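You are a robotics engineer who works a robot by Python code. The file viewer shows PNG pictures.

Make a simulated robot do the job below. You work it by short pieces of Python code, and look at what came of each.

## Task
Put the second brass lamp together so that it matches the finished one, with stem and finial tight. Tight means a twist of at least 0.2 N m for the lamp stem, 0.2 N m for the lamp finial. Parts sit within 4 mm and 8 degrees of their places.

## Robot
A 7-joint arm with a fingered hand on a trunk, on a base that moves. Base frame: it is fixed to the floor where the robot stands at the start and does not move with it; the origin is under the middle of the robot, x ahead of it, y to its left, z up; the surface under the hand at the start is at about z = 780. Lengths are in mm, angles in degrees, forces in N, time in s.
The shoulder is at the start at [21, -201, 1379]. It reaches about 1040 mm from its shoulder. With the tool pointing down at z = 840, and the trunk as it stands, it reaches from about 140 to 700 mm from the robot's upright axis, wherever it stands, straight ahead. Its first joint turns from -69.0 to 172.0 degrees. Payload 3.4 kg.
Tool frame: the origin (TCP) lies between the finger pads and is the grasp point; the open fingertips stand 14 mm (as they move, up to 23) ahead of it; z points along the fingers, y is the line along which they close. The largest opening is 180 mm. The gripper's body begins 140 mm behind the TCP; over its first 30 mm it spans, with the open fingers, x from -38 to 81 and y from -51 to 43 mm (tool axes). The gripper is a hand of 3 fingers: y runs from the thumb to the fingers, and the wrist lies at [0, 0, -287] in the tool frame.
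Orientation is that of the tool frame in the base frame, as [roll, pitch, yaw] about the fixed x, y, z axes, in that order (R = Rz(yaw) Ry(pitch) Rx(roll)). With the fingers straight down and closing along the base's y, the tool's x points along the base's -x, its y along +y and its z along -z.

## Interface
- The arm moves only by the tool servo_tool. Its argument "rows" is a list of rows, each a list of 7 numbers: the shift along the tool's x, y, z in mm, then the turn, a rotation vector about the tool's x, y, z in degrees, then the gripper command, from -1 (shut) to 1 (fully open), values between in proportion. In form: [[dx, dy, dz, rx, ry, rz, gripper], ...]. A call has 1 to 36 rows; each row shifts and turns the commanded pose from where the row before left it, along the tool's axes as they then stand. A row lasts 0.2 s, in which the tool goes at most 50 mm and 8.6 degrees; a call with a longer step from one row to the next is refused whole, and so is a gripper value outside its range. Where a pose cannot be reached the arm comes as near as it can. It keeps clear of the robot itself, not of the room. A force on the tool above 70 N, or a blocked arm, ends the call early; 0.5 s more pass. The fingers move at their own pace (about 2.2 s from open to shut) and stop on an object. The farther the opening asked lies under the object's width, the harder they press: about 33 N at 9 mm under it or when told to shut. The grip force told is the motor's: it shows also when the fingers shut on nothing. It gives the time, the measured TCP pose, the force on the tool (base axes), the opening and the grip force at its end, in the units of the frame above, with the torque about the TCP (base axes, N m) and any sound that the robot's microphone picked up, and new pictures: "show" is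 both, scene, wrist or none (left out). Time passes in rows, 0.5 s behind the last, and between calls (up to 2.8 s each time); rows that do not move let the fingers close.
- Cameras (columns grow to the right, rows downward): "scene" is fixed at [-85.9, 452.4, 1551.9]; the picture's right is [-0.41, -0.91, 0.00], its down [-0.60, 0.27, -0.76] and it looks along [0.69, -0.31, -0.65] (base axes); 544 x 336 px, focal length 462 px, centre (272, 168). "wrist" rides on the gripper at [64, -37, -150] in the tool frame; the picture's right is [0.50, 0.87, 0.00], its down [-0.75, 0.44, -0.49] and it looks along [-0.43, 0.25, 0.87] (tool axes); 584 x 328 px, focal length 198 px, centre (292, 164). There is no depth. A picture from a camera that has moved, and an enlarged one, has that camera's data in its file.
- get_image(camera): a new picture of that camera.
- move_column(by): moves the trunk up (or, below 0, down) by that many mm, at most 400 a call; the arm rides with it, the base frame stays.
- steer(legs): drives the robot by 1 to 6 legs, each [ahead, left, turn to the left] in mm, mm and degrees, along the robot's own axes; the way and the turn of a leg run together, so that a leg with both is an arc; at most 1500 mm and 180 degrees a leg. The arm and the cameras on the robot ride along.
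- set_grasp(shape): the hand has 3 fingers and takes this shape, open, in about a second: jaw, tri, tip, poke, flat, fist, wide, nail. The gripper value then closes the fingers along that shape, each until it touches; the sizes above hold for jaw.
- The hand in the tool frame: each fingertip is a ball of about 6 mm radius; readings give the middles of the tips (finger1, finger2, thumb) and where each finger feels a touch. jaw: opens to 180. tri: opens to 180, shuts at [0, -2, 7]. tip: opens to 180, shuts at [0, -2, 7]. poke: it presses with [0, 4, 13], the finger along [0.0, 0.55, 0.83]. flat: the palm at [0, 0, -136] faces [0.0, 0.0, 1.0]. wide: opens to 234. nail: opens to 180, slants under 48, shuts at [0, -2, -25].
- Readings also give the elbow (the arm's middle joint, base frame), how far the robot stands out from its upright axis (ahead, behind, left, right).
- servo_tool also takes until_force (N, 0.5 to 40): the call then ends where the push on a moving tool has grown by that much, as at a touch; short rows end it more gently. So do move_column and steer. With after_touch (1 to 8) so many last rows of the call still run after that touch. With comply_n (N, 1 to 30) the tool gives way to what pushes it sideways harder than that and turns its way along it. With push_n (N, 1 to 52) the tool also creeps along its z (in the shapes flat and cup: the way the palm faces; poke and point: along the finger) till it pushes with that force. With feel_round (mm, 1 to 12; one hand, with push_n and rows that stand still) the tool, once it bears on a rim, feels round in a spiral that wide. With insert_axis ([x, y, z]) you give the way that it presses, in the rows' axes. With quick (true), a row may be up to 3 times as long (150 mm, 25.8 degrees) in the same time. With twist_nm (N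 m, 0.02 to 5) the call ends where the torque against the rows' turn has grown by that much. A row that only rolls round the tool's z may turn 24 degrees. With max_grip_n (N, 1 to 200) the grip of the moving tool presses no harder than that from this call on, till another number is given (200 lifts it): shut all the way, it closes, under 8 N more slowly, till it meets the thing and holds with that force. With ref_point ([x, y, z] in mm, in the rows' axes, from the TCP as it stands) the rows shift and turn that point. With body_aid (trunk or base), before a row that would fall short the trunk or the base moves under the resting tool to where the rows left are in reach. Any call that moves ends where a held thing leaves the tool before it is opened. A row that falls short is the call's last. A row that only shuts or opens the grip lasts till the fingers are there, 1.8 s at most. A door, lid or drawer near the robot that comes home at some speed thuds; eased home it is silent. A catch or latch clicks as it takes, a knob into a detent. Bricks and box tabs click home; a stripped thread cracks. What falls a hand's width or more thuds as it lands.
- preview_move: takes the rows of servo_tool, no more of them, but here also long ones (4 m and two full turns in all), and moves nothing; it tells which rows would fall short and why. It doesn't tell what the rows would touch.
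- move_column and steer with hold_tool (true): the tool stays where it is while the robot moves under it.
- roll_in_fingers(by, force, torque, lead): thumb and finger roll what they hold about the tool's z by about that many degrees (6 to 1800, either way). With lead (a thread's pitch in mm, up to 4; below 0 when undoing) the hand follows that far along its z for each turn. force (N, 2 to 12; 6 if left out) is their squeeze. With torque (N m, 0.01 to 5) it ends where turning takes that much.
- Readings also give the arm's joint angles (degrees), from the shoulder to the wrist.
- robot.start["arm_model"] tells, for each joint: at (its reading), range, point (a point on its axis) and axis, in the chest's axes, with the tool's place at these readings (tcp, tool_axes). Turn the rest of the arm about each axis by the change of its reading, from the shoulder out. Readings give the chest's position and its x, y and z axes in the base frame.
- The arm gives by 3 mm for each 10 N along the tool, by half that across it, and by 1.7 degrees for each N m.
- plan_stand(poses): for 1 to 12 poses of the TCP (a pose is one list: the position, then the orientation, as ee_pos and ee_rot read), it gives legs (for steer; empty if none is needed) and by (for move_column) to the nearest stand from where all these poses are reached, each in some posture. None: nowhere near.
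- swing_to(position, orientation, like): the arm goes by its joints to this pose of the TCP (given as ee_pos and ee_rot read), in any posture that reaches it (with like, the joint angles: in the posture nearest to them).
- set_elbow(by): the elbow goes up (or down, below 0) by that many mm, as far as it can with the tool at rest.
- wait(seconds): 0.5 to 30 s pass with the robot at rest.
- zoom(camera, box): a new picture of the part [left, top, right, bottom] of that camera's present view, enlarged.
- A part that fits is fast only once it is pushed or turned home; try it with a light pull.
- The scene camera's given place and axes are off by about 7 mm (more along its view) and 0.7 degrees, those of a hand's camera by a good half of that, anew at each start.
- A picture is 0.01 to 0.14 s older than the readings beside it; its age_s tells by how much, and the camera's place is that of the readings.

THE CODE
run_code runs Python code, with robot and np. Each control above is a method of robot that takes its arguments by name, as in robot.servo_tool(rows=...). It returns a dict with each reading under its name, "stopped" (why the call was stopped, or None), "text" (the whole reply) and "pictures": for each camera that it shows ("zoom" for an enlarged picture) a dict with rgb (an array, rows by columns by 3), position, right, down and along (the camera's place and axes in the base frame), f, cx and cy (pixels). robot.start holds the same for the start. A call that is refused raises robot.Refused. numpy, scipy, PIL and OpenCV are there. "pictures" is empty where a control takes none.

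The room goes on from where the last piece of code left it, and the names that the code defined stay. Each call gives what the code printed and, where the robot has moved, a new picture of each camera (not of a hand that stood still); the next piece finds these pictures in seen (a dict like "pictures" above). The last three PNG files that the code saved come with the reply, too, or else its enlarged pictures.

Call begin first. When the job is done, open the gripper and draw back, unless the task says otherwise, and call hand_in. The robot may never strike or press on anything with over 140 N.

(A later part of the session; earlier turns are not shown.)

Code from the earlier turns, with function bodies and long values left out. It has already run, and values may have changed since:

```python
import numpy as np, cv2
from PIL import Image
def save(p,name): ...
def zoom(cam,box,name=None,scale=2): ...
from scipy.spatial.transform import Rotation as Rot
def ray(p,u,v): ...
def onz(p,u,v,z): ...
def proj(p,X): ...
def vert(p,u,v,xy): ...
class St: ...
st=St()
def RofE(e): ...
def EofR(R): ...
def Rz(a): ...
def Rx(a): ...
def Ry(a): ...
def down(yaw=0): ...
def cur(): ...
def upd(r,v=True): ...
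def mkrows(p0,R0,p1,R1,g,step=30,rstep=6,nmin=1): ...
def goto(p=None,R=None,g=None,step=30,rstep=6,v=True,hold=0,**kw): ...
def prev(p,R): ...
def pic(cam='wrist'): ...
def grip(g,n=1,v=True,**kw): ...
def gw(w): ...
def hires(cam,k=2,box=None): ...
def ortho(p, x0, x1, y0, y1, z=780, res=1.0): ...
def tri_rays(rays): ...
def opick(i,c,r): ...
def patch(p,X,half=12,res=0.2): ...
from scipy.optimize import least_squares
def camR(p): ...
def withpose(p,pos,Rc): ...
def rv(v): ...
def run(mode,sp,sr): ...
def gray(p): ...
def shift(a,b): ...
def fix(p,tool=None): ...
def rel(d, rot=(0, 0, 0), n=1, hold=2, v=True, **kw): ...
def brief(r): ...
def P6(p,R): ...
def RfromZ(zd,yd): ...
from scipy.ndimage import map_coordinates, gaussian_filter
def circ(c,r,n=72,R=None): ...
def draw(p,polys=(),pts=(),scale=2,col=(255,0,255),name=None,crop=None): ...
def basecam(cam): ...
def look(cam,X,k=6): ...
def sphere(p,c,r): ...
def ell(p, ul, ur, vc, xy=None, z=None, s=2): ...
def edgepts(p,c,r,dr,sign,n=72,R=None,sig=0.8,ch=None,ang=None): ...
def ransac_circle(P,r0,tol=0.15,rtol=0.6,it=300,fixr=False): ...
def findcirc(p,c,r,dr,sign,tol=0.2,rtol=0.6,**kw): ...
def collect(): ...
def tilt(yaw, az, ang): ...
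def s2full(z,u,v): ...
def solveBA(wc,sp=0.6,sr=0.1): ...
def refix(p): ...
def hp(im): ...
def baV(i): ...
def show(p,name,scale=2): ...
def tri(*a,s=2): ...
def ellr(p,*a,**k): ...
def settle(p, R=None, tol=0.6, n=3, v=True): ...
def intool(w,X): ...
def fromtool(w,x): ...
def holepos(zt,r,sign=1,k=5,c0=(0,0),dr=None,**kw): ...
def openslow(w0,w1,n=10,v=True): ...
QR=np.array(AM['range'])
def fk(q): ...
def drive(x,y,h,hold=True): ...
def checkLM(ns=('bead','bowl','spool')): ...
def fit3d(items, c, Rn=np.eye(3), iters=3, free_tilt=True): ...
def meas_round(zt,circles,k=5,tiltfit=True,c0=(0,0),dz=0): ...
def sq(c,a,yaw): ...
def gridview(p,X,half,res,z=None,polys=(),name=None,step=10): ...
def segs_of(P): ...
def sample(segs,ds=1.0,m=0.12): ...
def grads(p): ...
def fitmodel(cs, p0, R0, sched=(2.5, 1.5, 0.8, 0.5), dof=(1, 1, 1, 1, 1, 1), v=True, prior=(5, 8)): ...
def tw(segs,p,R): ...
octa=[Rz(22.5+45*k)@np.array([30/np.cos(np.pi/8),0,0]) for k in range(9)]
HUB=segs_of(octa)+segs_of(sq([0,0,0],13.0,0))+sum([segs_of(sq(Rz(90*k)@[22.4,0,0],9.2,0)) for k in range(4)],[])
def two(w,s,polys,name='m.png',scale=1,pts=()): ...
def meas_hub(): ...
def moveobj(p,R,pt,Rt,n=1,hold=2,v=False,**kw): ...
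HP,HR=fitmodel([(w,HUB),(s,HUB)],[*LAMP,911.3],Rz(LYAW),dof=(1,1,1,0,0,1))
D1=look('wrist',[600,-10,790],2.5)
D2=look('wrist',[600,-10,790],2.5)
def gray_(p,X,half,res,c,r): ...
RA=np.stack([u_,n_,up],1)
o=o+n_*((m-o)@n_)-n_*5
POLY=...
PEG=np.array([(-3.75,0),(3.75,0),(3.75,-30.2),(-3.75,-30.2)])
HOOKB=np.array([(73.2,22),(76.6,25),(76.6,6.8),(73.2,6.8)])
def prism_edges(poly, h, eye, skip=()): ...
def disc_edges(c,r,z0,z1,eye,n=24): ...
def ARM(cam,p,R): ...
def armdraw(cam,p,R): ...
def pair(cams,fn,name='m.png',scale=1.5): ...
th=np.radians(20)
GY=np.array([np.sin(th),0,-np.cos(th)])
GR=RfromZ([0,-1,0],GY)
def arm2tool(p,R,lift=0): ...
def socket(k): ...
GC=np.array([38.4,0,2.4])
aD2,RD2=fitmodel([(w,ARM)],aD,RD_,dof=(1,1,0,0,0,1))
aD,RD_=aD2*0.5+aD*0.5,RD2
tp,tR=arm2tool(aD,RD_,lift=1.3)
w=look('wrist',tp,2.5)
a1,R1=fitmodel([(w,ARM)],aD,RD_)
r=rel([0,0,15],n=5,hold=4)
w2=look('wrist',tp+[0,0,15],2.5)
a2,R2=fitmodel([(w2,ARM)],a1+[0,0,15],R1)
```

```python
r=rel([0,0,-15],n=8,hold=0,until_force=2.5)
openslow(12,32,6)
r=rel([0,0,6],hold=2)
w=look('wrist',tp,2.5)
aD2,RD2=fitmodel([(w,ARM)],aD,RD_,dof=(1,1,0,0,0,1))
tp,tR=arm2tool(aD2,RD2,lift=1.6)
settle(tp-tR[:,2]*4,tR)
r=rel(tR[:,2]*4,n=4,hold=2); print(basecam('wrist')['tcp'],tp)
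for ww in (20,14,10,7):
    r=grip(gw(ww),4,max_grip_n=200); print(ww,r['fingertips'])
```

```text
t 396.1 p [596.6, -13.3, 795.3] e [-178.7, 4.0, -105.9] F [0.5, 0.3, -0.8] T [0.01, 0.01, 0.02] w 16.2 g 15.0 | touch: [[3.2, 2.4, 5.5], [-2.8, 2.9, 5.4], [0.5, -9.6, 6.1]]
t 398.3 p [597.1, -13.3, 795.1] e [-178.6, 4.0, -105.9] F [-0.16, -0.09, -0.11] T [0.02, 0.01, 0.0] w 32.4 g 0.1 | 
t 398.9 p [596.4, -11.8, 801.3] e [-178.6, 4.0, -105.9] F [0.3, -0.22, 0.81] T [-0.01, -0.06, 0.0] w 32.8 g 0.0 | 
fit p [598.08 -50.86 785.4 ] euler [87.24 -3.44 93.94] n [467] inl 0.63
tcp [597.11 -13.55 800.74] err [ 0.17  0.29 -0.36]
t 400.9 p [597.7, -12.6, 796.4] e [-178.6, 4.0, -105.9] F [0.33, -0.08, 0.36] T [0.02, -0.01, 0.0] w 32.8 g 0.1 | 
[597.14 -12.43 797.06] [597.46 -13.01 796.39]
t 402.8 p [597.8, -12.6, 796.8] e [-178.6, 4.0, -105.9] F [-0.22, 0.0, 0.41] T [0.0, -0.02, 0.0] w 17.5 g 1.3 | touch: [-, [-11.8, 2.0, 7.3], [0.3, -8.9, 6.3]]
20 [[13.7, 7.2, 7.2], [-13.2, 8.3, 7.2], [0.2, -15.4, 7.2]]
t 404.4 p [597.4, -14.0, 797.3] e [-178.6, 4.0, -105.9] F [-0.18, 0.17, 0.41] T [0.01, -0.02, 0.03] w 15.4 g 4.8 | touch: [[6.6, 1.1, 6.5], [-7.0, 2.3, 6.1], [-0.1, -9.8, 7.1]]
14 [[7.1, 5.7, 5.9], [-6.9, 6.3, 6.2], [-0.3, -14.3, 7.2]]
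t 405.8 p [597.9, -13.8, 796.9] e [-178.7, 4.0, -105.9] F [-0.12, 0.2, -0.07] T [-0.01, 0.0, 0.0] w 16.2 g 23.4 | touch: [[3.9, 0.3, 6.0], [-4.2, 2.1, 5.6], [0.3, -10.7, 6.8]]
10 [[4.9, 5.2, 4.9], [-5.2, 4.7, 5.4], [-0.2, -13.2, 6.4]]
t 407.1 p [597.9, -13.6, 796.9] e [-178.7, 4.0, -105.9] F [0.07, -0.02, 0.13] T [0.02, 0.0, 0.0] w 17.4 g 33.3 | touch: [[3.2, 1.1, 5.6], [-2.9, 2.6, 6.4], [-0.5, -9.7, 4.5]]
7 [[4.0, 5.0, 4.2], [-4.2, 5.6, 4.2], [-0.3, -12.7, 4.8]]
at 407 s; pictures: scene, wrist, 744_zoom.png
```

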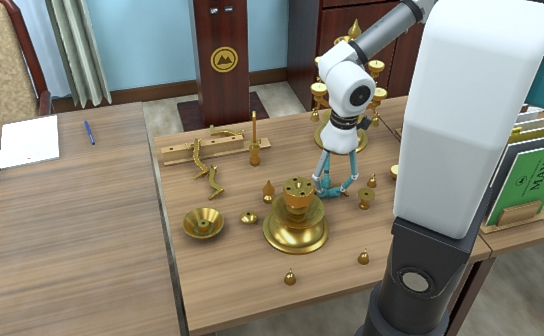

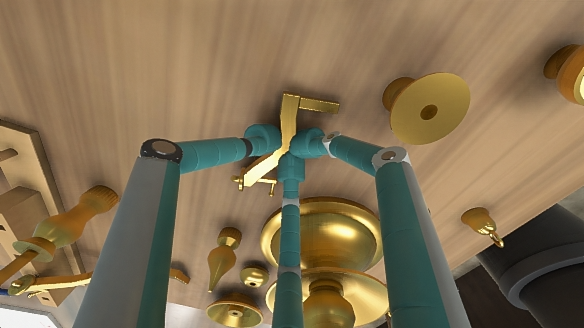

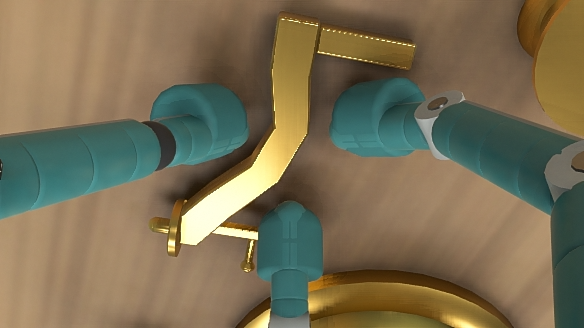

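```python
openslow(10,26,6)
grip(gw(22),2)
r=rel([0,0,-4],n=6,hold=0,until_force=4); r=rel([0,0,0],hold=3)
r=grip(-1,5,max_grip_n=18); print(r['fingertips'])
r=rel([0,0,20],n=6,hold=4); print(r['fingertips'])
r=goto(cur()[0]+[0,0,140],step=15,hold=2)
def tool2arm(b,rel_=None):
    R=b['tool'][1]
    if rel_ is None: Ra=R@GR.T; return b['tcp']-Ra@(GC+[0,6.5,0]),Ra
    return b['tcp']+R@rel_[0],R@rel_[1]
def meas_arm(rel_=None,sched=(3,2,1.2,0.7,0.5),kw=2.5,ks=6,extra=lambda c:[],scale=1.5):
    b=basecam('wrist'); p,R=tool2arm(b,rel_); c=p+R@[36,0,2]; w=look('wrist',c,kw); s=look('scene',c,ks)
    p,R=fitmodel([(w,ARM),(s,ARM)],p,R,sched=sched,prior=(2,3)); pair([w,s],lambda c:armdraw(c,p,R)+extra(c),scale=scale)
    Rt=w['tool'][1]; rr=(Rt.T@(p-w['tcp']),Rt.T@R)
    print('  in hand: GC at',rr[0]+rr[1]@GC,'rot vs plan',Rot.from_matrix(rr[1]@GR).as_rotvec(degrees=True))
    return p,R,rr,w,s
ap,aR,arel,w,s=meas_arm()
```

```text
t 409.2 p [597.9, -13.6, 797.3] e [-178.6, 4.0, -105.9] F [-0.01, 0.07, -0.39] T [-0.03, 0.02, 0.01] w 25.2 g 0.0 | 
t 410.2 p [598.0, -13.7, 797.4] e [-178.6, 4.0, -105.9] F [0.13, -0.37, -0.28] T [0.01, 0.0, -0.03] w 21.8 g 0.1 | 
t 412.0 p [597.3, -11.9, 795.1] e [-178.7, 3.9, -105.8] F [0.7, 0.7, 2.6] T [-0.04, 0.0, -0.01] w 20.1 g 0.0 | touch: [[15.7, 5.0, 13.6], -, -] stopped in row 6: the force on the tool changed by as much as was asked; the commanded pose now lies on the row's line, as far along as the tool got
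t 412.9 p [597.4, -12.0, 794.9] e [-178.6, 3.9, -105.8] F [0.12, -0.15, 1.57] T [-0.02, 0.0, -0.01] w 22.9 g 0.1 | touch: [[15.7, 6.2, 14.2], -, -]
t 414.4 p [597.3, -12.5, 795.0] e [-178.7, 4.0, -105.8] F [0.13, -0.03, 0.76] T [-0.04, -0.01, -0.02] w 15.1 g 17.3 | touch: [[2.6, 2.3, 5.1], [-3.2, 2.6, 5.0], [-0.5, -10.2, 6.0]]
[[4.2, 5.2, 5.2], [-4.0, 5.2, 4.4], [-0.5, -13.2, 6.4]]
t 416.5 p [597.6, -13.9, 814.9] e [-178.7, 4.0, -105.8] F [0.05, 0.32, -1.24] T [0.0, 0.0, -0.02] w 14.4 g 17.9 | touch: [[4.1, 1.1, 6.5], [-2.8, 0.4, 5.8], [0.4, -12.4, 6.1]]
[[4.9, 2.5, 4.3], [-4.4, 4.6, 5.4], [1.0, -15.0, 6.8]]
t 419.0 p [596.6, -14.3, 955.5] e [-178.6, 4.0, -105.8] F [-0.28, -0.28, -0.64] T [0.02, 0.05, -0.04] w 14.7 g 17.7 | touch: [[4.0, 0.9, 6.3], [-3.8, 0.5, 5.9], [0.1, -13.2, 6.4]]
fit p [600.2  -53.18 947.85] euler [91.67 -2.23 94.32] n [450, 338] inl 0.65
  in hand: GC at [ 0.11 -3.62  6.69] rot vs plan [-3.74  2.47 -0.1 ]
at 419 s; pictures: scene, wrist, m.png
```

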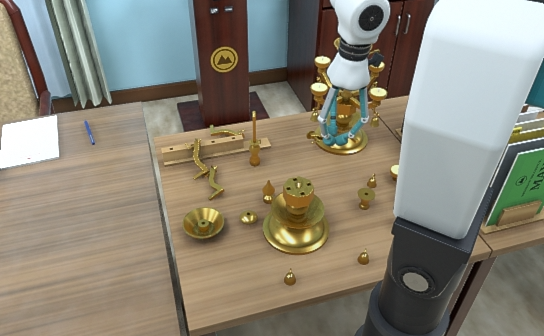

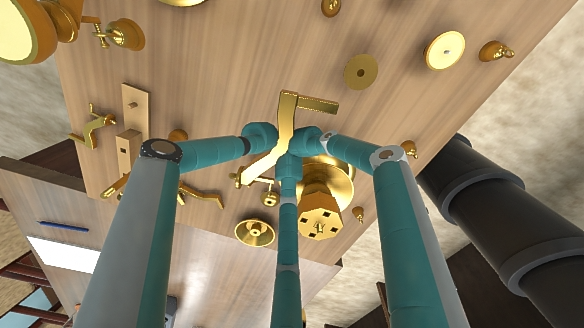

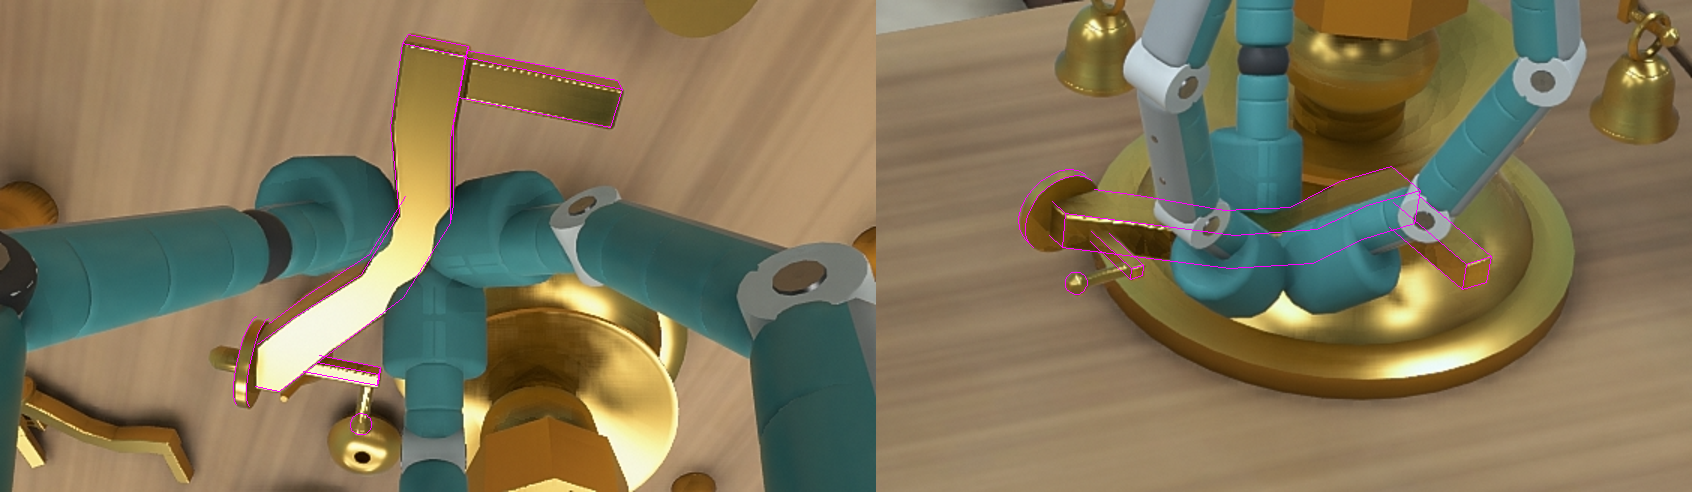

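```python
goto([560,60,1020],step=20,v=False)
goto([500,180,1020],down(63),step=20)
drive(30,90,35); drive(15,90,0)
def hand_for(p,R,rr):
    Rt=R@rr[1].T; return np.array(p)-Rt@rr[0],Rt
sp,sR=socket(1)
tp,tR=hand_for(sp+[0,0,85],sR,arel); print(tp,EofR(tR))
prev(tp,tR)
p0,R0=cur(); print(robot.preview_move(rows=mkrows(p0,R0,tp,tR,-1,100,20)+mkrows(tp,tR,tp-[0,0,85],tR,-1,100,20))['text'])
```

```text
t 422.8 p [499.3, 180.2, 1021.0] e [179.7, 0.5, -117.4] F [-0.3, -0.2, -2.0] T [0.02, 0.04, -0.02] w 14.7 g 18.0 | touch: [[4.2, -0.7, 5.5], [-4.2, 0.5, 5.7], [-0.4, -12.1, 6.2]]
t 426.8 p [500.1, 180.1, 1021.6] e [179.8, 0.6, -117.2] F [0.5, 0.3, -0.3] T [-0.02, 0.02, 0.04] w 14.7 g 17.9 | touch: [[3.0, 0.7, 6.1], [-4.3, -0.4, 6.2], [0.7, -12.8, 6.0]]
[35.9, 93.2, 34.6] [68.8, 55.7, -74.6, 112.4, -102.3, 91.8, 117.0] [525.1, -175.2, 1304.5] [532.0, 280.0, 258.0, 586.0]
t 433.3 p [501.2, 174.4, 1021.7] e [179.8, 0.9, -117.7] F [-0.4, -0.9, -0.2] T [0.0, 0.05, -0.01] w 14.7 g 18.3 | touch: [[4.2, 0.5, 5.8], [-4.6, 0.1, 6.2], [-0.5, -11.2, 6.2]]
[15.4, 91.0, 0.3] [74.2, 13.3, -79.2, 85.0, -106.3, 94.8, 97.2] [402.6, -169.1, 1285.1] [594.0, 284.0, 267.0, 337.0]
[528.12 170.02 994.71] [-85.36  20.   -94.16]
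would fall short: row 5 (row 5: joint 2, 6 at its end (1 is at the shoulder); short by 2.0 mm and 9.0 degrees; another posture of the arm reaches the last pose; with body_aid the robot looks for a place from which the rows are in reach)
fingertips at the last pose, as now bent (base frame): [[531.0, 168.0, 991.0], [532.0, 176.0, 994.0], [530.0, 166.0, 1009.0]]
would fall short: row 5, 6 (row 5: joint 2, 6 at its end (1 is at the shoulder); short by 2.0 mm and 9.0 degrees; another posture of the arm reaches the last pose; with body_aid the robot looks for a place from which the rows are in reach)
fingertips at the last pose, as now bent (base frame): [[531.0, 167.0, 906.0], [532.0, 176.0, 909.0], [530.0, 165.0, 924.0]]
at 433 s; pictures: scene, wrist
```

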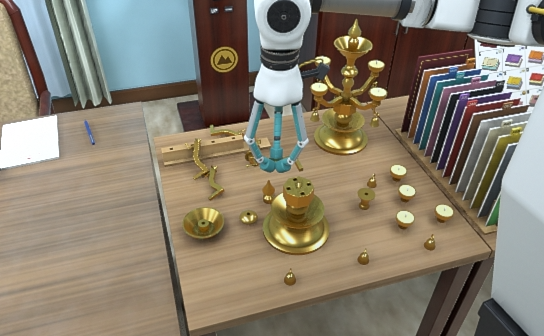

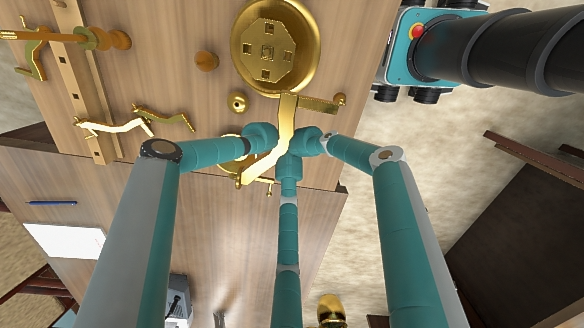

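```python
def ikw(p,R,stand,q0,wq=0.02):
    x,y,h,z=stand; C=Rz(h); c=np.array([x,y,z])+C@[4,-8,0]
    pl=C.T@(np.array(p)-c); Rl=C.T@R; mid=QR.mean(1); half=(QR[:,1]-QR[:,0])/2
    def f(q):
        pp,RR,_=fk(q); m=half-np.abs(q-mid)
        return np.r_[(pp-pl),3*Rot.from_matrix(RR@Rl.T).as_rotvec(degrees=True),wq*np.maximum(0,35-m)]
    s=least_squares(f,np.clip(q0,QR[:,0]+.1,QR[:,1]-.1),bounds=(QR[:,0],QR[:,1]),max_nfev=60); q=s.x; pts=fk(q)[2]@C.T+c
    return q,np.linalg.norm(s.fun[:6]),(half-np.abs(q-mid)).min(),pts
qn=np.array(st.last['joint angles'])
tp2=tp-[0,0,70]
for stand in [(15,91,0,1380),(15,91,0,1200),(15,91,0,1100),(-60,150,0,1380),(-60,150,0,1200),(-60,200,0,1250),(-100,250,0,1250),(0,220,0,1250),(-80,150,20,1250),(-50,200,20,1250)]:
    q,e,m,pts=ikw(tp2,tR,stand,np.array([30,0,-60,80,-100,90,100.])); print(stand,q.round(0),round(e,1),round(m),pts[3].round(0))
```

```text
(15, 91, 0, 1380) [  72.  -23. -147.   84. -164.  115.  168.] 19.0 0 [ 359.   55. 1246.]
(15, 91, 0, 1200) [ 102.  -23. -136.  110. -148.  115.  171.] 22.6 0 [ 380.   61. 1248.]
(15, 91, 0, 1100) [ 116.  -23. -129.  116. -139.  115.  171.] 9.9 0 [ 355.   64. 1235.]
(-60, 150, 0, 1380) [  74.  -17. -147.   80. -164.  108.  168.] 24.0 0 [ 304.   80. 1259.]
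(-60, 150, 0, 1200) [  98.  -15. -142.  106. -159.  115.  170.] 0.0 0 [ 329.   67. 1228.]
(-60, 200, 0, 1250) [  92.  -11. -147.  106. -164.  115.  172.] 5.7 0 [ 337.   89. 1240.]
(-100, 250, 0, 1250) [  95.   -5. -147.  104. -164.  109.  172.] 18.3 0 [ 305.  100. 1255.]
(0, 220, 0, 1250) [  96.   -8. -145.  119. -162.  115.  172.] 33.5 0 [ 401.   91. 1265.]
(-80, 150, 20, 1250) [  94.    4. -146.  110. -157.  115.  172.] 22.2 0 [ 375.   93. 1254.]
(-50, 200, 20, 1250) [  97.   12. -147.  121. -160.  115.  172.] 41.0 0 [ 418.   93. 1271.]
at 433 s; pictures: none, as the robot has not moved
```

```python
rng=np.random.default_rng(1)
def allik(p,R,stand,n=14):
    out=[]
    for i in range(n):
        q0=QR[:,0]+rng.random(7)*(QR[:,1]-QR[:,0]); q0[:4]=np.array([40,20,-50,80])+rng.normal(size=4)*[30,20,40,15]
        q,e,m,pts=ikw(p,R,stand,q0)
        if e<1 and m>5 and not any(np.abs(q-o[0]).max()<25 for o in out): out.append((q,m,pts))
    return sorted(out,key=lambda o:-o[1])
for k in (1,2):
    sp,sR=socket(k); t,Rr=hand_for(sp+[0,0,15],sR,arel)
    for stand in [(15,91,0,1380),(15,91,0,1200),(185,83,35,1380),(100,200,20,1300)]:
        print(k,stand)
        for q,m,pts in allik(t,Rr,stand)[:4]: print('   ',q.round(0),round(m),'elbow',pts[3].round(0),'wrist',pts[5].round(0))
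```

```text
1 (15, 91, 0, 1380)
    [ 14.   8. -76.  93. 101.  81. 112.] 31 elbow [ 137. -138. 1010.] wrist [243. 199. 903.]
    [ 15.   7. -80.  70. -81. -81. -46.] 30 elbow [ 142. -126. 1010.] wrist [243. 199. 903.]
    [-12.  -8. -43.  93.  69.  48. 115.] 15 elbow [ -19.  -38. 1007.] wrist [243. 199. 903.]
    [ -12.  -10.  -31.   73. -134.  -47.  -35.] 13 elbow [ -13.  -29. 1008.] wrist [243. 199. 903.]
1 (15, 91, 0, 1200)
    [ 23.  10. -82. 100. -70. -88. -72.] 27 elbow [ 192. -151.  850.] wrist [243. 199. 903.]
    [ 12.   9. -66. 121. 108.  78.  83.] 23 elbow [ 131. -144.  829.] wrist [243. 199. 903.]
    [ -9.  -4. -48. 122.  98.  51.  78.] 19 elbow [ -3. -63. 821.] wrist [243. 199. 903.]
    [ -15.  -12.  -40.  100. -109.  -41.  -73.] 11 elbow [-36. -14. 835.] wrist [243. 199. 903.]
1 (185, 83, 35, 1380)
    [-25.   2. -48. 105.  68.  87. 114.] 25 elbow [ 194. -145. 1024.] wrist [243. 199. 903.]
    [ -24.    1.  -40.   84. -112.  -88.  -45.] 24 elbow [ 200. -136. 1020.] wrist [243. 199. 903.]
1 (100, 200, 20, 1300)
    [-15.  26. -53. 107. -93. -84. -56.] 31 elbow [ 170. -147.  953.] wrist [243. 199. 903.]
    [ -37.    1.  -20.  108. -122.  -50.  -44.] 24 elbow [ -4. -50. 975.] wrist [243. 199. 903.]
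    [-35.   8. -33. 129.  75.  56. 107.] 15 elbow [ 17. -84. 972.] wrist [243. 199. 903.]
    [-18.  27. -52. 129.  88.  82. 104.] 15 elbow [ 157. -155.  959.] wrist [243. 199. 903.]
2 (15, 91, 0, 1380)
    [   7.   24.  -33.   67.  -46.   70. -101.] 45 elbow [ 111. -255. 1031.] wrist [ 436. -176.  903.]
    [  33.   42.  -88.   77.    7.   56. -130.] 42 elbow [ 204. -346. 1125.] wrist [ 436. -176.  903.]
    [ 10.  31. -30.  85. 133. -63.  96.] 31 elbow [ 126. -298. 1057.] wrist [ 436. -176.  903.]
    [  63.   35. -123.   69. -142.  -66.   45.] 22 elbow [ 324. -310. 1217.] wrist [ 436. -176.  903.]
2 (15, 91, 0, 1200)
    [ 16.  46. -47. 100. -29.  47. -90.] 44 elbow [ 135. -371.  935.] wrist [ 436. -176.  903.]
    [  48.   58.  -93.  109.   14.   40. -126.] 35 elbow [ 208. -420. 1048.] wrist [ 436. -176.  903.]
    [  3.  12.  -3.  95. -74.  80. -64.] 35 elbow [  88. -191.  827.] wrist [ 436. -176.  903.]
    [ 12.  44. -27. 114. 133. -48. 119.] 30 elbow [ 126. -370.  930.] wrist [ 436. -176.  903.]
2 (185, 83, 35, 1380)
    [  21.   66. -105.   96. -129.  -70.    3.] 35 elbow [ 561. -314. 1209.] wrist [ 436. -176.  903.]
    [-48.   9.  21. 114. 126. -68.  88.] 18 elbow [ 147. -278. 1106.] wrist [ 436. -176.  903.]
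    [ -49.   33.  -14.  102.  -17.   53. -138.] 17 elbow [ 251. -368. 1146.] wrist [ 436. -176.  903.]
    [  22.   68. -117.  114.   55.   69.  162.] 10 elbow [ 558. -323. 1217.] wrist [ 436. -176.  903.]
2 (100, 200, 20, 1300)
    [-39.  33.  23. 112. 138. -71. 101.] 26 elbow [ 103. -250. 1038.] wrist [ 436. -176.  903.]
    [ -40.   45.   -2.  100.  -25.   64. -112.] 26 elbow [ 142. -291. 1076.] wrist [ 436. -176.  903.]
    [ -33.   74.  -35.  108.   15.   59. -147.] 25 elbow [ 273. -340. 1184.] wrist [ 436. -176.  903.]
    [  53.   80. -116.   99. -148.  -67.   35.] 16 elbow [ 383. -308. 1233.] wrist [ 436. -176.  903.]
at 433 s; pictures: none, as the robot has not moved
```

```python
def standnow():
    x,y,h=st.last['robot x, y, heading']; return (x,y,h,st.last['chest position'][2])
def fkw(q):
    x,y,h,z=standnow(); C=Rz(h); c=np.array([x,y,z])+C@[4,-8,0]; p,R,pts=fk(q); return C@p+c,C@R,pts@C.T+c
def jpath(qa,qb,n=9):
    for t in np.linspace(0,1,n):
        p,R,pts=fkw(qa*(1-t)+qb*t); print(round(t,2),'tcp',p.round(0),'z',R[:,2].round(2),'wrist',pts[5].round(0),'elbow',pts[3].round(0))
sp,sR=socket(1); tp,tR=hand_for(sp+[0,0,85],sR,arel)
PH=np.array([500,190,1070.])
qH,e,m,pts=ikw(PH,tR,standnow(),np.array([14,8,-76,93,101,81,112.])); print(qH,e,m)
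qD,e,m,pts=ikw([450,190,1060],down(63),standnow(),np.array(st.last['joint angles'])); print(qD,e,m)
jpath(qD,qH)
```

```text
[ 10.68   8.04 -71.33 116.37 102.53  81.22  89.11] 0.0008900272321753599 27.630303334874753
[  93.8    12.55 -100.3    92.56  -86.54   80.07  106.67] 0.0006057184002197742 34.92592758796171
0.0 tcp [ 450.  190. 1060.] z [-0. -0. -1.] wrist [ 450.  190. 1347.] elbow [ 421. -161. 1406.]
0.12 tcp [ 272.  232. 1087.] z [-0.55  0.11 -0.83] wrist [ 429.  200. 1325.] elbow [ 419. -157. 1339.]
0.25 tcp [ 160.  252. 1191.] z [-0.91  0.17 -0.38] wrist [ 421.  204. 1300.] elbow [ 405. -154. 1273.]
0.38 tcp [ 140.  249. 1321.] z [-0.97  0.15  0.2 ] wrist [ 418.  205. 1264.] elbow [ 380. -150. 1211.]
0.5 tcp [ 208.  229. 1418.] z [-0.7   0.08  0.71] wrist [ 410.  205. 1215.] elbow [ 344. -147. 1153.]
0.62 tcp [ 327.  202. 1439.] z [-0.21 -0.02  0.98] wrist [ 386.  207. 1159.] elbow [ 299. -144. 1103.]
0.75 tcp [ 445.  180. 1372.] z [ 0.35 -0.11  0.93] wrist [ 344.  210. 1105.] elbow [ 246. -141. 1062.]
0.88 tcp [ 512.  174. 1235.] z [ 0.8  -0.14  0.59] wrist [ 284.  215. 1066.] elbow [ 185. -138. 1030.]
1.0 tcp [ 500.  190. 1070.] z [ 0.99 -0.1   0.08] wrist [ 215.  219. 1048.] elbow [ 121. -135. 1010.]
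at 433 s; pictures: none, as the robot has not moved
```

```python
qH,e,m,pts=ikw(PH,tR,standnow(),np.array([15,7,-80,70,-81,-81,-46.])); print(qH,e,m)
jpath(qD,qH)
for dz in (-50,-100,-140):
    q,e,m,pts=ikw([528,170,1070+dz],tR,standnow(),qH); print(q.round(0),round(e,2),round(m),pts[3].round(0))
```

```text
[ 11.68   6.53 -75.5   94.18 -81.26 -81.43 -69.8 ] 0.0008044504134185842 29.52896451971675
0.0 tcp [ 450.  190. 1060.] z [-0. -0. -1.] wrist [ 450.  190. 1347.] elbow [ 421. -161. 1406.]
0.12 tcp [ 403.  310. 1033.] z [-0.11  0.39 -0.91] wrist [ 435.  198. 1296.] elbow [ 419. -156. 1340.]
0.25 tcp [ 369.  411. 1054.] z [-0.16  0.72 -0.68] wrist [ 414.  205. 1249.] elbow [ 406. -151. 1274.]
0.38 tcp [ 364.  478. 1103.] z [-0.09  0.93 -0.35] wrist [ 389.  210. 1205.] elbow [ 381. -146. 1212.]
0.5 tcp [ 392.  500. 1157.] z [ 0.11  0.99 -0.03] wrist [ 360.  215. 1166.] elbow [ 346. -142. 1155.]
0.62 tcp [ 442.  474. 1188.] z [0.4  0.89 0.2 ] wrist [ 328.  217. 1131.] elbow [ 301. -137. 1105.]
0.75 tcp [ 494.  406. 1183.] z [0.7  0.65 0.29] wrist [ 293.  219. 1099.] elbow [ 249. -133. 1063.]
0.88 tcp [ 521.  306. 1139.] z [0.92 0.3  0.23] wrist [ 255.  220. 1072.] elbow [ 189. -129. 1031.]
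1.0 tcp [ 500.  190. 1070.] z [ 0.99 -0.1   0.08] wrist [ 215.  219. 1048.] elbow [ 125. -125. 1010.]
[ 15.   9. -77.  87. -79. -81. -61.] 0.0 32 [ 143. -143. 1016.]
[ 14.   8. -78.  78. -81. -81. -52.] 0.0 31 [ 142. -137. 1015.]
[ 15.   7. -79.  70. -82. -81. -46.] 0.0 30 [ 142. -127. 1014.]
at 433 s; pictures: none, as the robot has not moved
```

```python
def swingq(q):
    p,R,_=fkw(q); r=upd(robot.swing_to(position=[float(x) for x in p],orientation=[float(x) for x in EofR(R)],like=[float(x) for x in q])); print('   q',r['joint angles'],r['elbow'],r['chest position']); return r
goto([450,190,1060],down(63),step=20)
qD=np.array(st.last['joint angles']); print(qD)
for t in (0.3,0.65,1.0): swingq(qD*(1-t)+qH*t)
```

```text
t 434.7 p [448.7, 192.4, 1060.3] e [179.9, -0.4, -117.1] F [0.2, 0.3, -1.1] T [-0.03, 0.0, -0.01] w 14.7 g 18.1 | touch: [[3.0, 0.0, 5.7], [-4.1, 0.0, 5.7], [-0.3, -11.6, 5.3]]
[  76.1   11.4  -78.2   92.2 -103.6   99.5  105.5]
t 437.3 p [372.0, 439.3, 1072.5] e [-171.4, 55.5, -70.5] F [-0.5, -0.9, -1.9] T [0.0, -0.03, 0.0] w 14.7 g 18.1 | touch: [[4.0, 0.1, 5.7], [-3.8, 0.5, 5.7], [0.1, -12.4, 5.6]]
   q [56.6, 9.5, -76.9, 92.5, -97.5, 46.2, 53.1] [359.3, -142.4, 1181.1] [18.0, 87.1, 1384.7]
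Traceback (most recent call last):
  File "code63", line 6, in <module>
    for t in (0.3,0.65,1.0): swingq(qD*(1-t)+qH*t)
                             ~~~~~~^^^^^^^^^^^^^^^
  File "code63", line 3, in swingq
    p,R,_=fkw(q); r=upd(robot.swing_to(position=[float(x) for x in p],orientation=[float(x) for x in EofR(R)],like=[float(x) for x in q])); print('   q',r['joint angles'],r['elbow'],r['chest position']); return r
                        ~~~~~~~~~~~~~~^^^^^^^^^^^^^^^^^^^^^^^^^^^^^^^^^^^^^^^^^^^^^^^^^^^^^^^^^^^^^^^^^^^^^^^^^^^^^^^^^^^^^^^^^^^^^^^^^^^
Refused: it found no way there; nothing moved
at 437 s; pictures: scene, wrist
```

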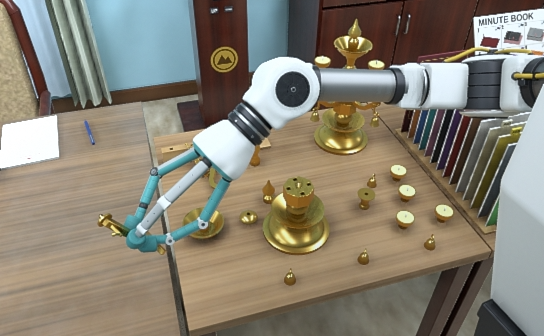

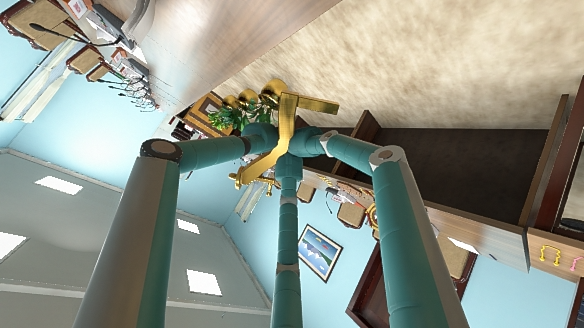

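```python
for t in (0.8,0.9,1.0):
    try:
        swingq(qD*(1-t)+qH*t); print('ok',t); break
    except robot.Refused as e: print(t,e)
```

```text
0.8 it found no way there; nothing moved
0.9 it found no way there; nothing moved
1.0 it found no way there; nothing moved
at 437 s; pictures: scene, wrist
```

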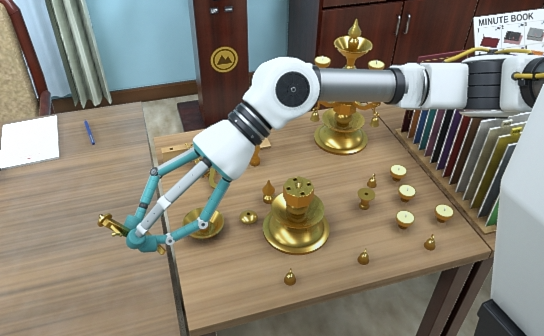

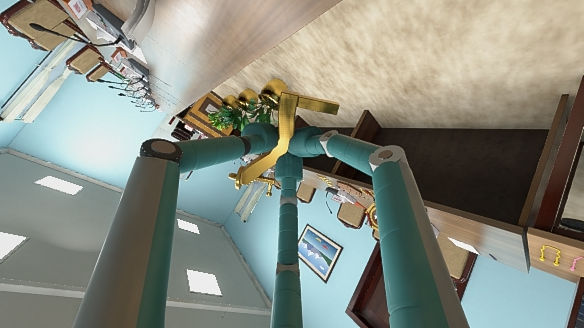

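```python
def pathrows(poses,step=25,rstep=6):
    p0,R0=cur(); rows=[]
    for p,R in poses:
        rows+=mkrows(p0,R0,np.array(p,float),R,st.grip,step,rstep); p0,R0=np.array(p,float),R
    return rows
qc=np.array(st.last['joint angles'])
poses=[fkw(qc*(1-t)+qH*t)[:2] for t in np.linspace(0.1,1,10)]
rows=pathrows(poses,100,20); print(len(rows)); print(robot.preview_move(rows=rows)['text'])
print(robot.preview_move(rows=pathrows([(PH,tR),(tp-[0,0,85],tR)],100,15))['text'])
```

```text
10
every row is in reach
fingertips at the last pose, as now bent (base frame): [[503.0, 184.0, 1066.0], [504.0, 192.0, 1069.0], [502.0, 181.0, 1084.0]]
every row is in reach
fingertips at the last pose, as now bent (base frame): [[532.0, 167.0, 906.0], [533.0, 175.0, 909.0], [531.0, 164.0, 924.0]]
at 437 s; pictures: scene, wrist
```

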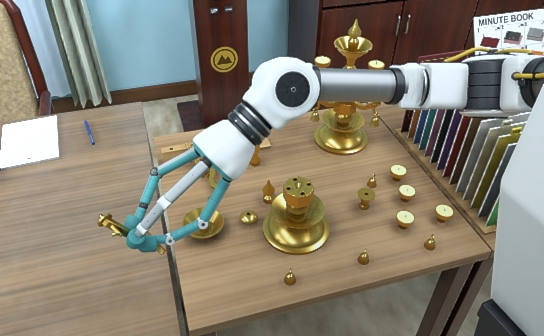

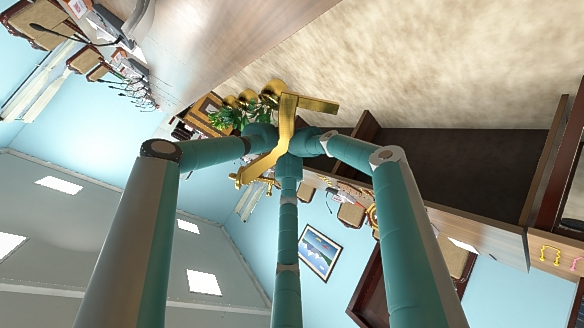

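```python
def follow(poses,step=25,rstep=6,v=True):
    rows=pathrows(poses,step,rstep)
    while rows:
        r=upd(robot.servo_tool(rows=rows[:12]),False); rows=rows[12:]
        if v: print(r['ee_pos'],r['joint angles'],r['elbow'],r['stopped'] or '', 'SHORT' if 'short' in r['text'] else '')
        if r['stopped']: brief(r); return False
    brief(r); return True
follow(poses)
```

```text
[431.7, 482.3, 1180.1] [33.5, 6.5, -66.9, 94.7, -111.8, 4.3, 19.3] [258.6, -126.4, 1062.6]  
[520.4, 312.3, 1146.0] [-4.4, -6.6, -45.2, 95.9, -117.4, -24.5, -38.1] [25.7, -46.3, 994.9]  
[498.0, 188.3, 1070.7] [-4.9, -1.4, -55.9, 94.6, -98.7, -61.8, -70.6] [21.7, -72.6, 995.8]  
t 446.2 p [498.0, 188.3, 1070.7] e [-85.1, 20.3, -94.4] F [0.5, 0.0, -1.0] T [-0.01, 0.03, 0.01] w 15.0 g 18.1 | touch: [[3.5, -0.7, 4.7], [-4.3, 0.3, 6.8], [-0.4, -11.0, 6.1]]
at 446 s; pictures: scene, wrist
```

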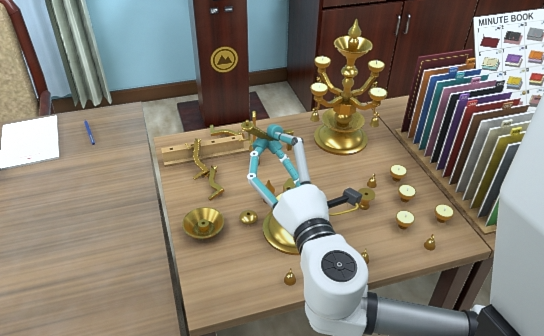

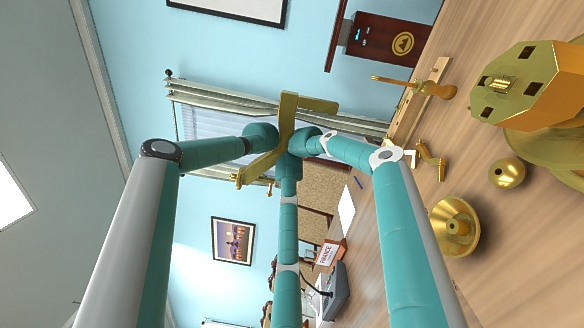

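```python
sp,sR=socket(1); tp,tR=hand_for(sp+[0,0,58],sR,arel)
goto(tp,tR,step=15,hold=2); print(st.last['joint angles'],st.last['elbow'])
ap,aR,arel,w,s=meas_arm(arel,extra=lambda c:tw(HUB,HP,HR),kw=2,ks=5)
print('peg tip',ap+aR@[0,0,-30.2],'socket',sp)
```

```text
t 448.4 p [526.3, 169.0, 968.3] e [-85.8, 20.2, -94.4] F [-0.09, -0.15, -1.79] T [-0.01, -0.04, -0.02] w 15.0 g 17.4 | touch: [[3.3, 0.0, 4.7], [-3.9, -0.4, 6.3], [-0.1, -11.8, 6.2]]
[-0.7, 1.9, -54.8, 79.4, -101.0, -62.5, -53.4] [47.0, -98.6, 992.7]
fit p [529.83 129.15 967.82] euler [-0.48 -1.85 85.12] n [275, 326] inl 0.5
  in hand: GC at [-0.83 -3.51  6.92] rot vs plan [-3.58  0.35  1.63]
peg tip [530.16 130.1  937.64] socket [529.82 129.92 911.17]
at 448 s; pictures: scene, wrist, m.png
```

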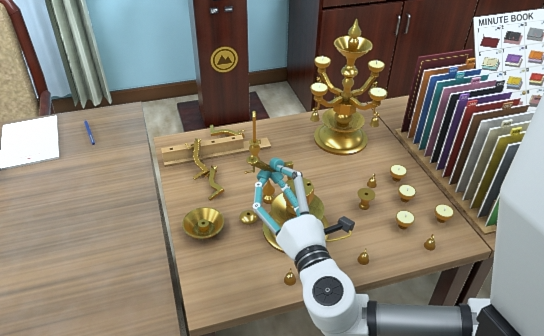

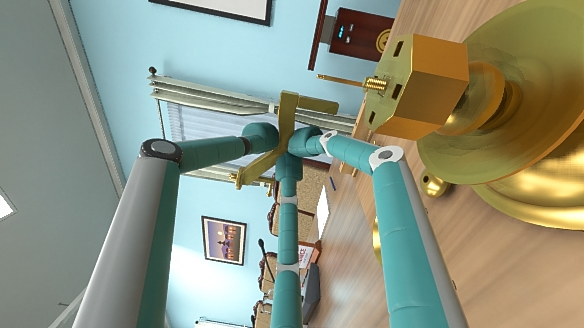

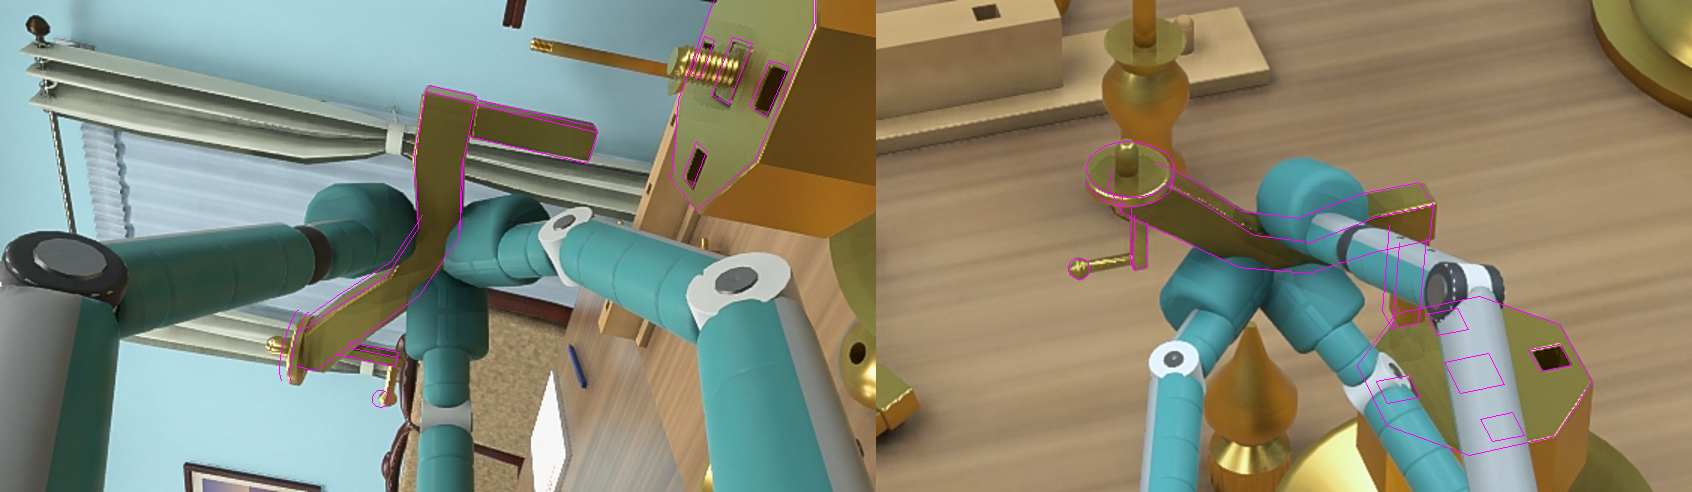

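```python
import inspect
def fitmodel(cs,p0,R0,sched=(2.5,1.5,0.8,0.5),dof=(1,1,1,1,1,1),v=True,prior=(5,8)):
    p=np.array(p0,float);R=np.array(R0);dof=np.array(dof,float); pi,Ri=p.copy(),R.copy()
    for sm in sched:
        M=[]
        for cam,segs in cs:
            X,T=sample(segs(cam,p,R) if callable(segs) else segs); Xw=p+X@R.T; uv=proj(cam,Xw); t=proj(cam,Xw+T@R.T*0.1)-uv; t/=np.linalg.norm(t,axis=1)[:,None]+1e-9; n=np.c_[-t[:,1],t[:,0]]
            sc=cam['f']/np.mean((Xw-cam['position'])@cam['along']); ss=np.linspace(-1,1,41)*max(sm*sc,2.5)
            Q=uv[:,None]+n[:,None]*ss[None,:,None]; H,Wd=cam['rgb'].shape[:2]
            ok=((Q[...,0]>2)&(Q[...,0]<Wd-2)&(Q[...,1]>2)&(Q[...,1]<H-2)).all(1)
            vals=np.stack([map_coordinates(g,[Q[...,1]-.5,Q[...,0]-.5],order=1,mode='nearest') for g in grads(cam)],-1)
            teal=((vals[...,1]>1.5*vals[...,0])&(vals[...,2]>1.4*vals[...,0])).any(1); brass=(vals[...,2]<0.62*vals[...,0])|((vals[...,0]>235)&(vals[...,1]>225)); ok&=~teal&brass.any(1)
            d=np.linalg.norm(np.gradient(vals,axis=1),axis=2)/(ss[1]-ss[0]); d=gaussian_filter(d,(0,1))
            k=(d*np.exp(-0.5*(np.linspace(-1,1,41)/1.2)**2))[:,1:-1].argmax(1)+1; i=np.arange(len(X)); ok&=(d[i,k]>3)&(k>1)&(k<39)
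            M.append((cam,X[ok],n[ok],Q[i,k][ok],sc))
        def f(x):
            x=x*dof; Rr=rv(x[3:])@R; pp=p+x[:3]
            out=[((proj(cam,pp+X@Rr.T)-q)*n).sum(1)/sc for cam,X,n,q,sc in M if len(X)]
            out.append((pp-pi)/prior[0]*0.2); out.append(Rot.from_matrix(Rr@Ri.T).as_rotvec(degrees=True)/prior[1]*0.2)
            return np.concatenate(out)
        nr=sum(len(m[1]) for m in M); fs=max(0.15,sm*0.3)
        def g(x):
            r=f(x); r[:nr]=np.sign(r[:nr])*fs*np.sqrt(np.log1p((r[:nr]/fs)**2))*0.3; return r
        s=least_squares(g,np.zeros(6)); x=s.x*dof; fun=f(s.x)[:nr]; p=p+x[:3];R=rv(x[3:])@R
    if v: print('fit p',p,'euler',EofR(R),'n',[len(m[1]) for m in M],'inl',np.mean(np.abs(fun)<0.3).round(2))
    return p,R
def HUB3(cam,p,R):
    eye=R.T@(cam['position']-p); out=list(segs_of(octa)) if eye[2]>0 else []
    if eye[2]>8: out=list(HUB)
    vis=[(eye-octa[i])@(octa[i]+octa[i+1])>0 for i in range(8)]; dz=np.array([0,0,32.])
    for i in range(8):
        if vis[i]:
            out.append((octa[i]-dz,octa[i+1]-dz))
            if eye[2]<=0: out.append((octa[i],octa[i+1]))
        if vis[i] or vis[i-1]: out.append((octa[i],octa[i]-dz))
    return out
def tie(w):
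    p,R=fitmodel([(w,HUB3)],HP,HR,dof=(1,1,1,0,0,0),sched=(2,1,0.6),prior=(0.6,1),v=False); d=HP-p; print('  wrist tie',d)
    q=dict(w); q['position']=w['position']+d; q['tcp']=w['tcp']+d; return q
def meas_arm2(rel_,sched=(2.5,1.5,1,0.6,0.5),kw=2,ks=5):
    b=basecam('wrist'); p,R=tool2arm(b,rel_); c=p+R@[30,0,-10]; w=tie(look('wrist',p+R@[26,0,-14],kw)); s=look('scene',c,ks)
    p,R=tool2arm(w,rel_)
    p,R=fitmodel([(w,ARM),(s,ARM)],p,R,sched=sched,prior=(2,3)); pair([w,s],lambda c:armdraw(c,p,R)+tw(HUB3(c,HP,HR),HP,HR))
    Rt=w['tool'][1]; rr=(Rt.T@(p-w['tcp']),Rt.T@R)
    print('  in hand: GC at',rr[0]+rr[1]@GC,'rot vs plan',Rot.from_matrix(rr[1]@GR).as_rotvec(degrees=True),' tip-socket',sR.T@(p+R@[0,0,-30.2]-sp),'rot',Rot.from_matrix(sR.T@R).as_rotvec(degrees=True))
    return p,R,rr,w,s
ap,aR,arel,w,s=meas_arm2(arel)
moveobj(ap,aR,sp+[0,0,37],sR,n=5)
ap,aR,arel,w,s=meas_arm2(arel)
```

```text
wrist tie [ 0.39 -0.5   0.28]
fit p [529.1  128.45 968.15] euler [ 0.59 -0.47 83.97] n [353, 314] inl 0.61
  in hand: GC at [-0.31 -2.79  6.58] rot vs plan [-4.18  1.74  0.21]  tip-socket [-1.3   0.85 26.78] rot [ 0.59 -0.46  0.76]
  wrist tie [-0.22 -0.25 -0.31]
fit p [530.02 129.84 947.19] euler [-0.68  0.25 82.84] n [357, 317] inl 0.6
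  in hand: GC at [-0.19 -2.57  7.01] rot vs plan [-3.84  1.81  0.16]  tip-socket [-0.18 -0.57  5.82] rot [-0.68  0.25 -0.37]
at 450 s; pictures: scene, wrist, m.png
```

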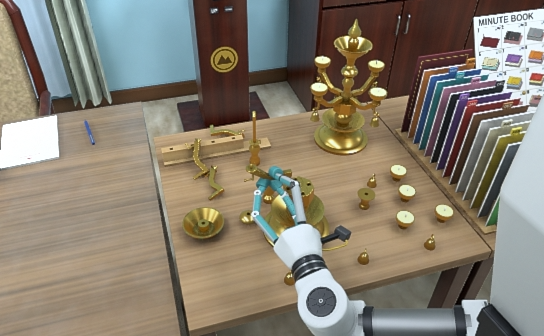

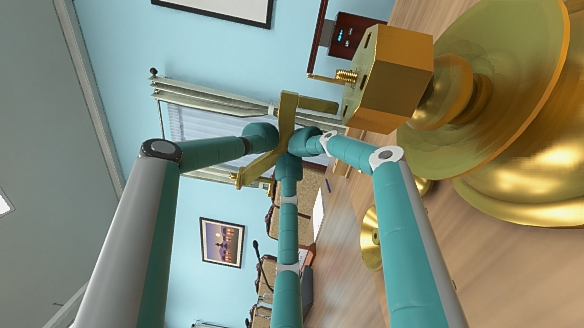

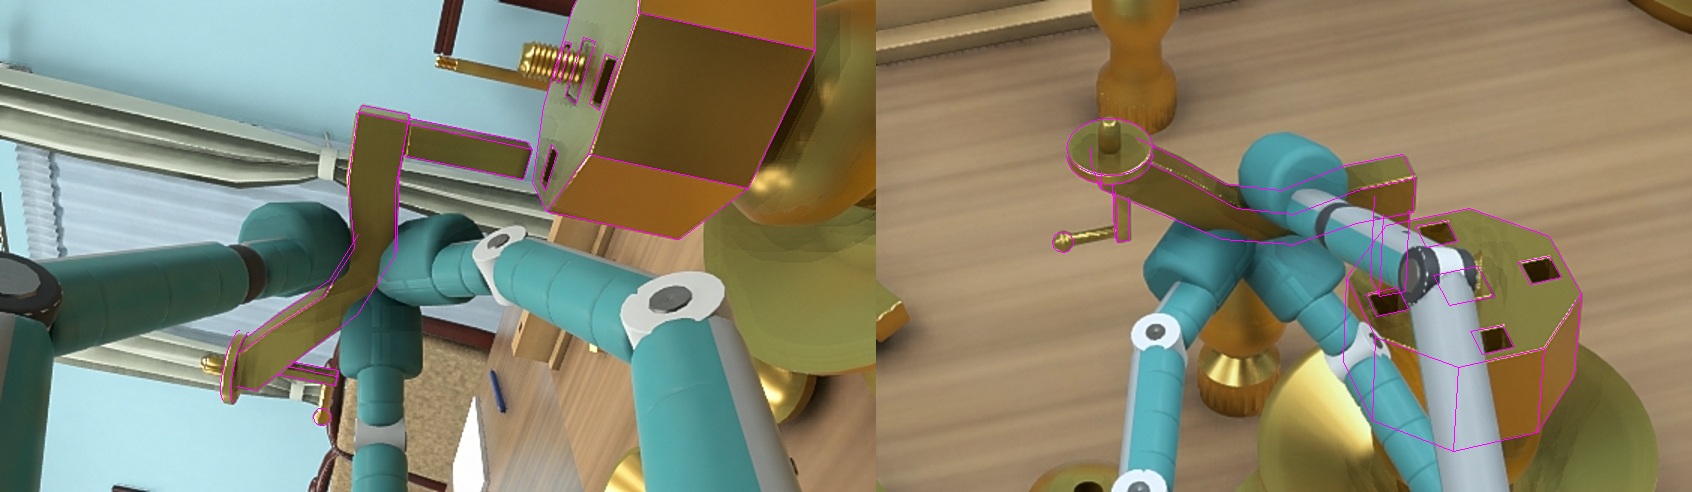

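```python
d=sR@[0.1,0.35,-4]; rel(d,n=3,hold=0,v=False)
r=rel([0,0,-10],n=10,hold=0,until_force=2); r=rel([0,0,0],hold=3)
ap,aR,arel2,w,s=meas_arm2(arel)
```

```text
t 453.4 p [527.9, 169.8, 938.0] e [-84.8, 19.5, -95.0] F [-0.1, -0.3, -1.6] T [0.0, 0.0, 0.0] w 15.0 g 18.5 | touch: [[3.1, 0.2, 4.9], [-3.8, -0.1, 5.9], [0.2, -11.9, 6.0]] stopped in row 8: the force on the tool changed by as much as was asked; the commanded pose now lies on the row's line, as far along as the tool got
t 454.4 p [528.3, 170.2, 937.8] e [-84.8, 19.5, -95.0] F [-0.01, -0.03, -1.04] T [-0.03, 0.01, -0.01] w 14.3 g 17.6 | touch: [-, -, [0.0, -9.4, 5.9]]
  wrist tie [-0.01 -0.35 -0.43]
fit p [529.44 130.33 937.09] euler [ 0.33  1.04 81.84] n [364, 315] inl 0.52
  in hand: GC at [-0.15 -0.99  7.04] rot vs plan [-4.47  3.07 -0.67]  tip-socket [-0.18  0.61 -4.28] rot [ 0.34  1.03 -1.37]
at 454 s; pictures: scene, wrist, m.png
```

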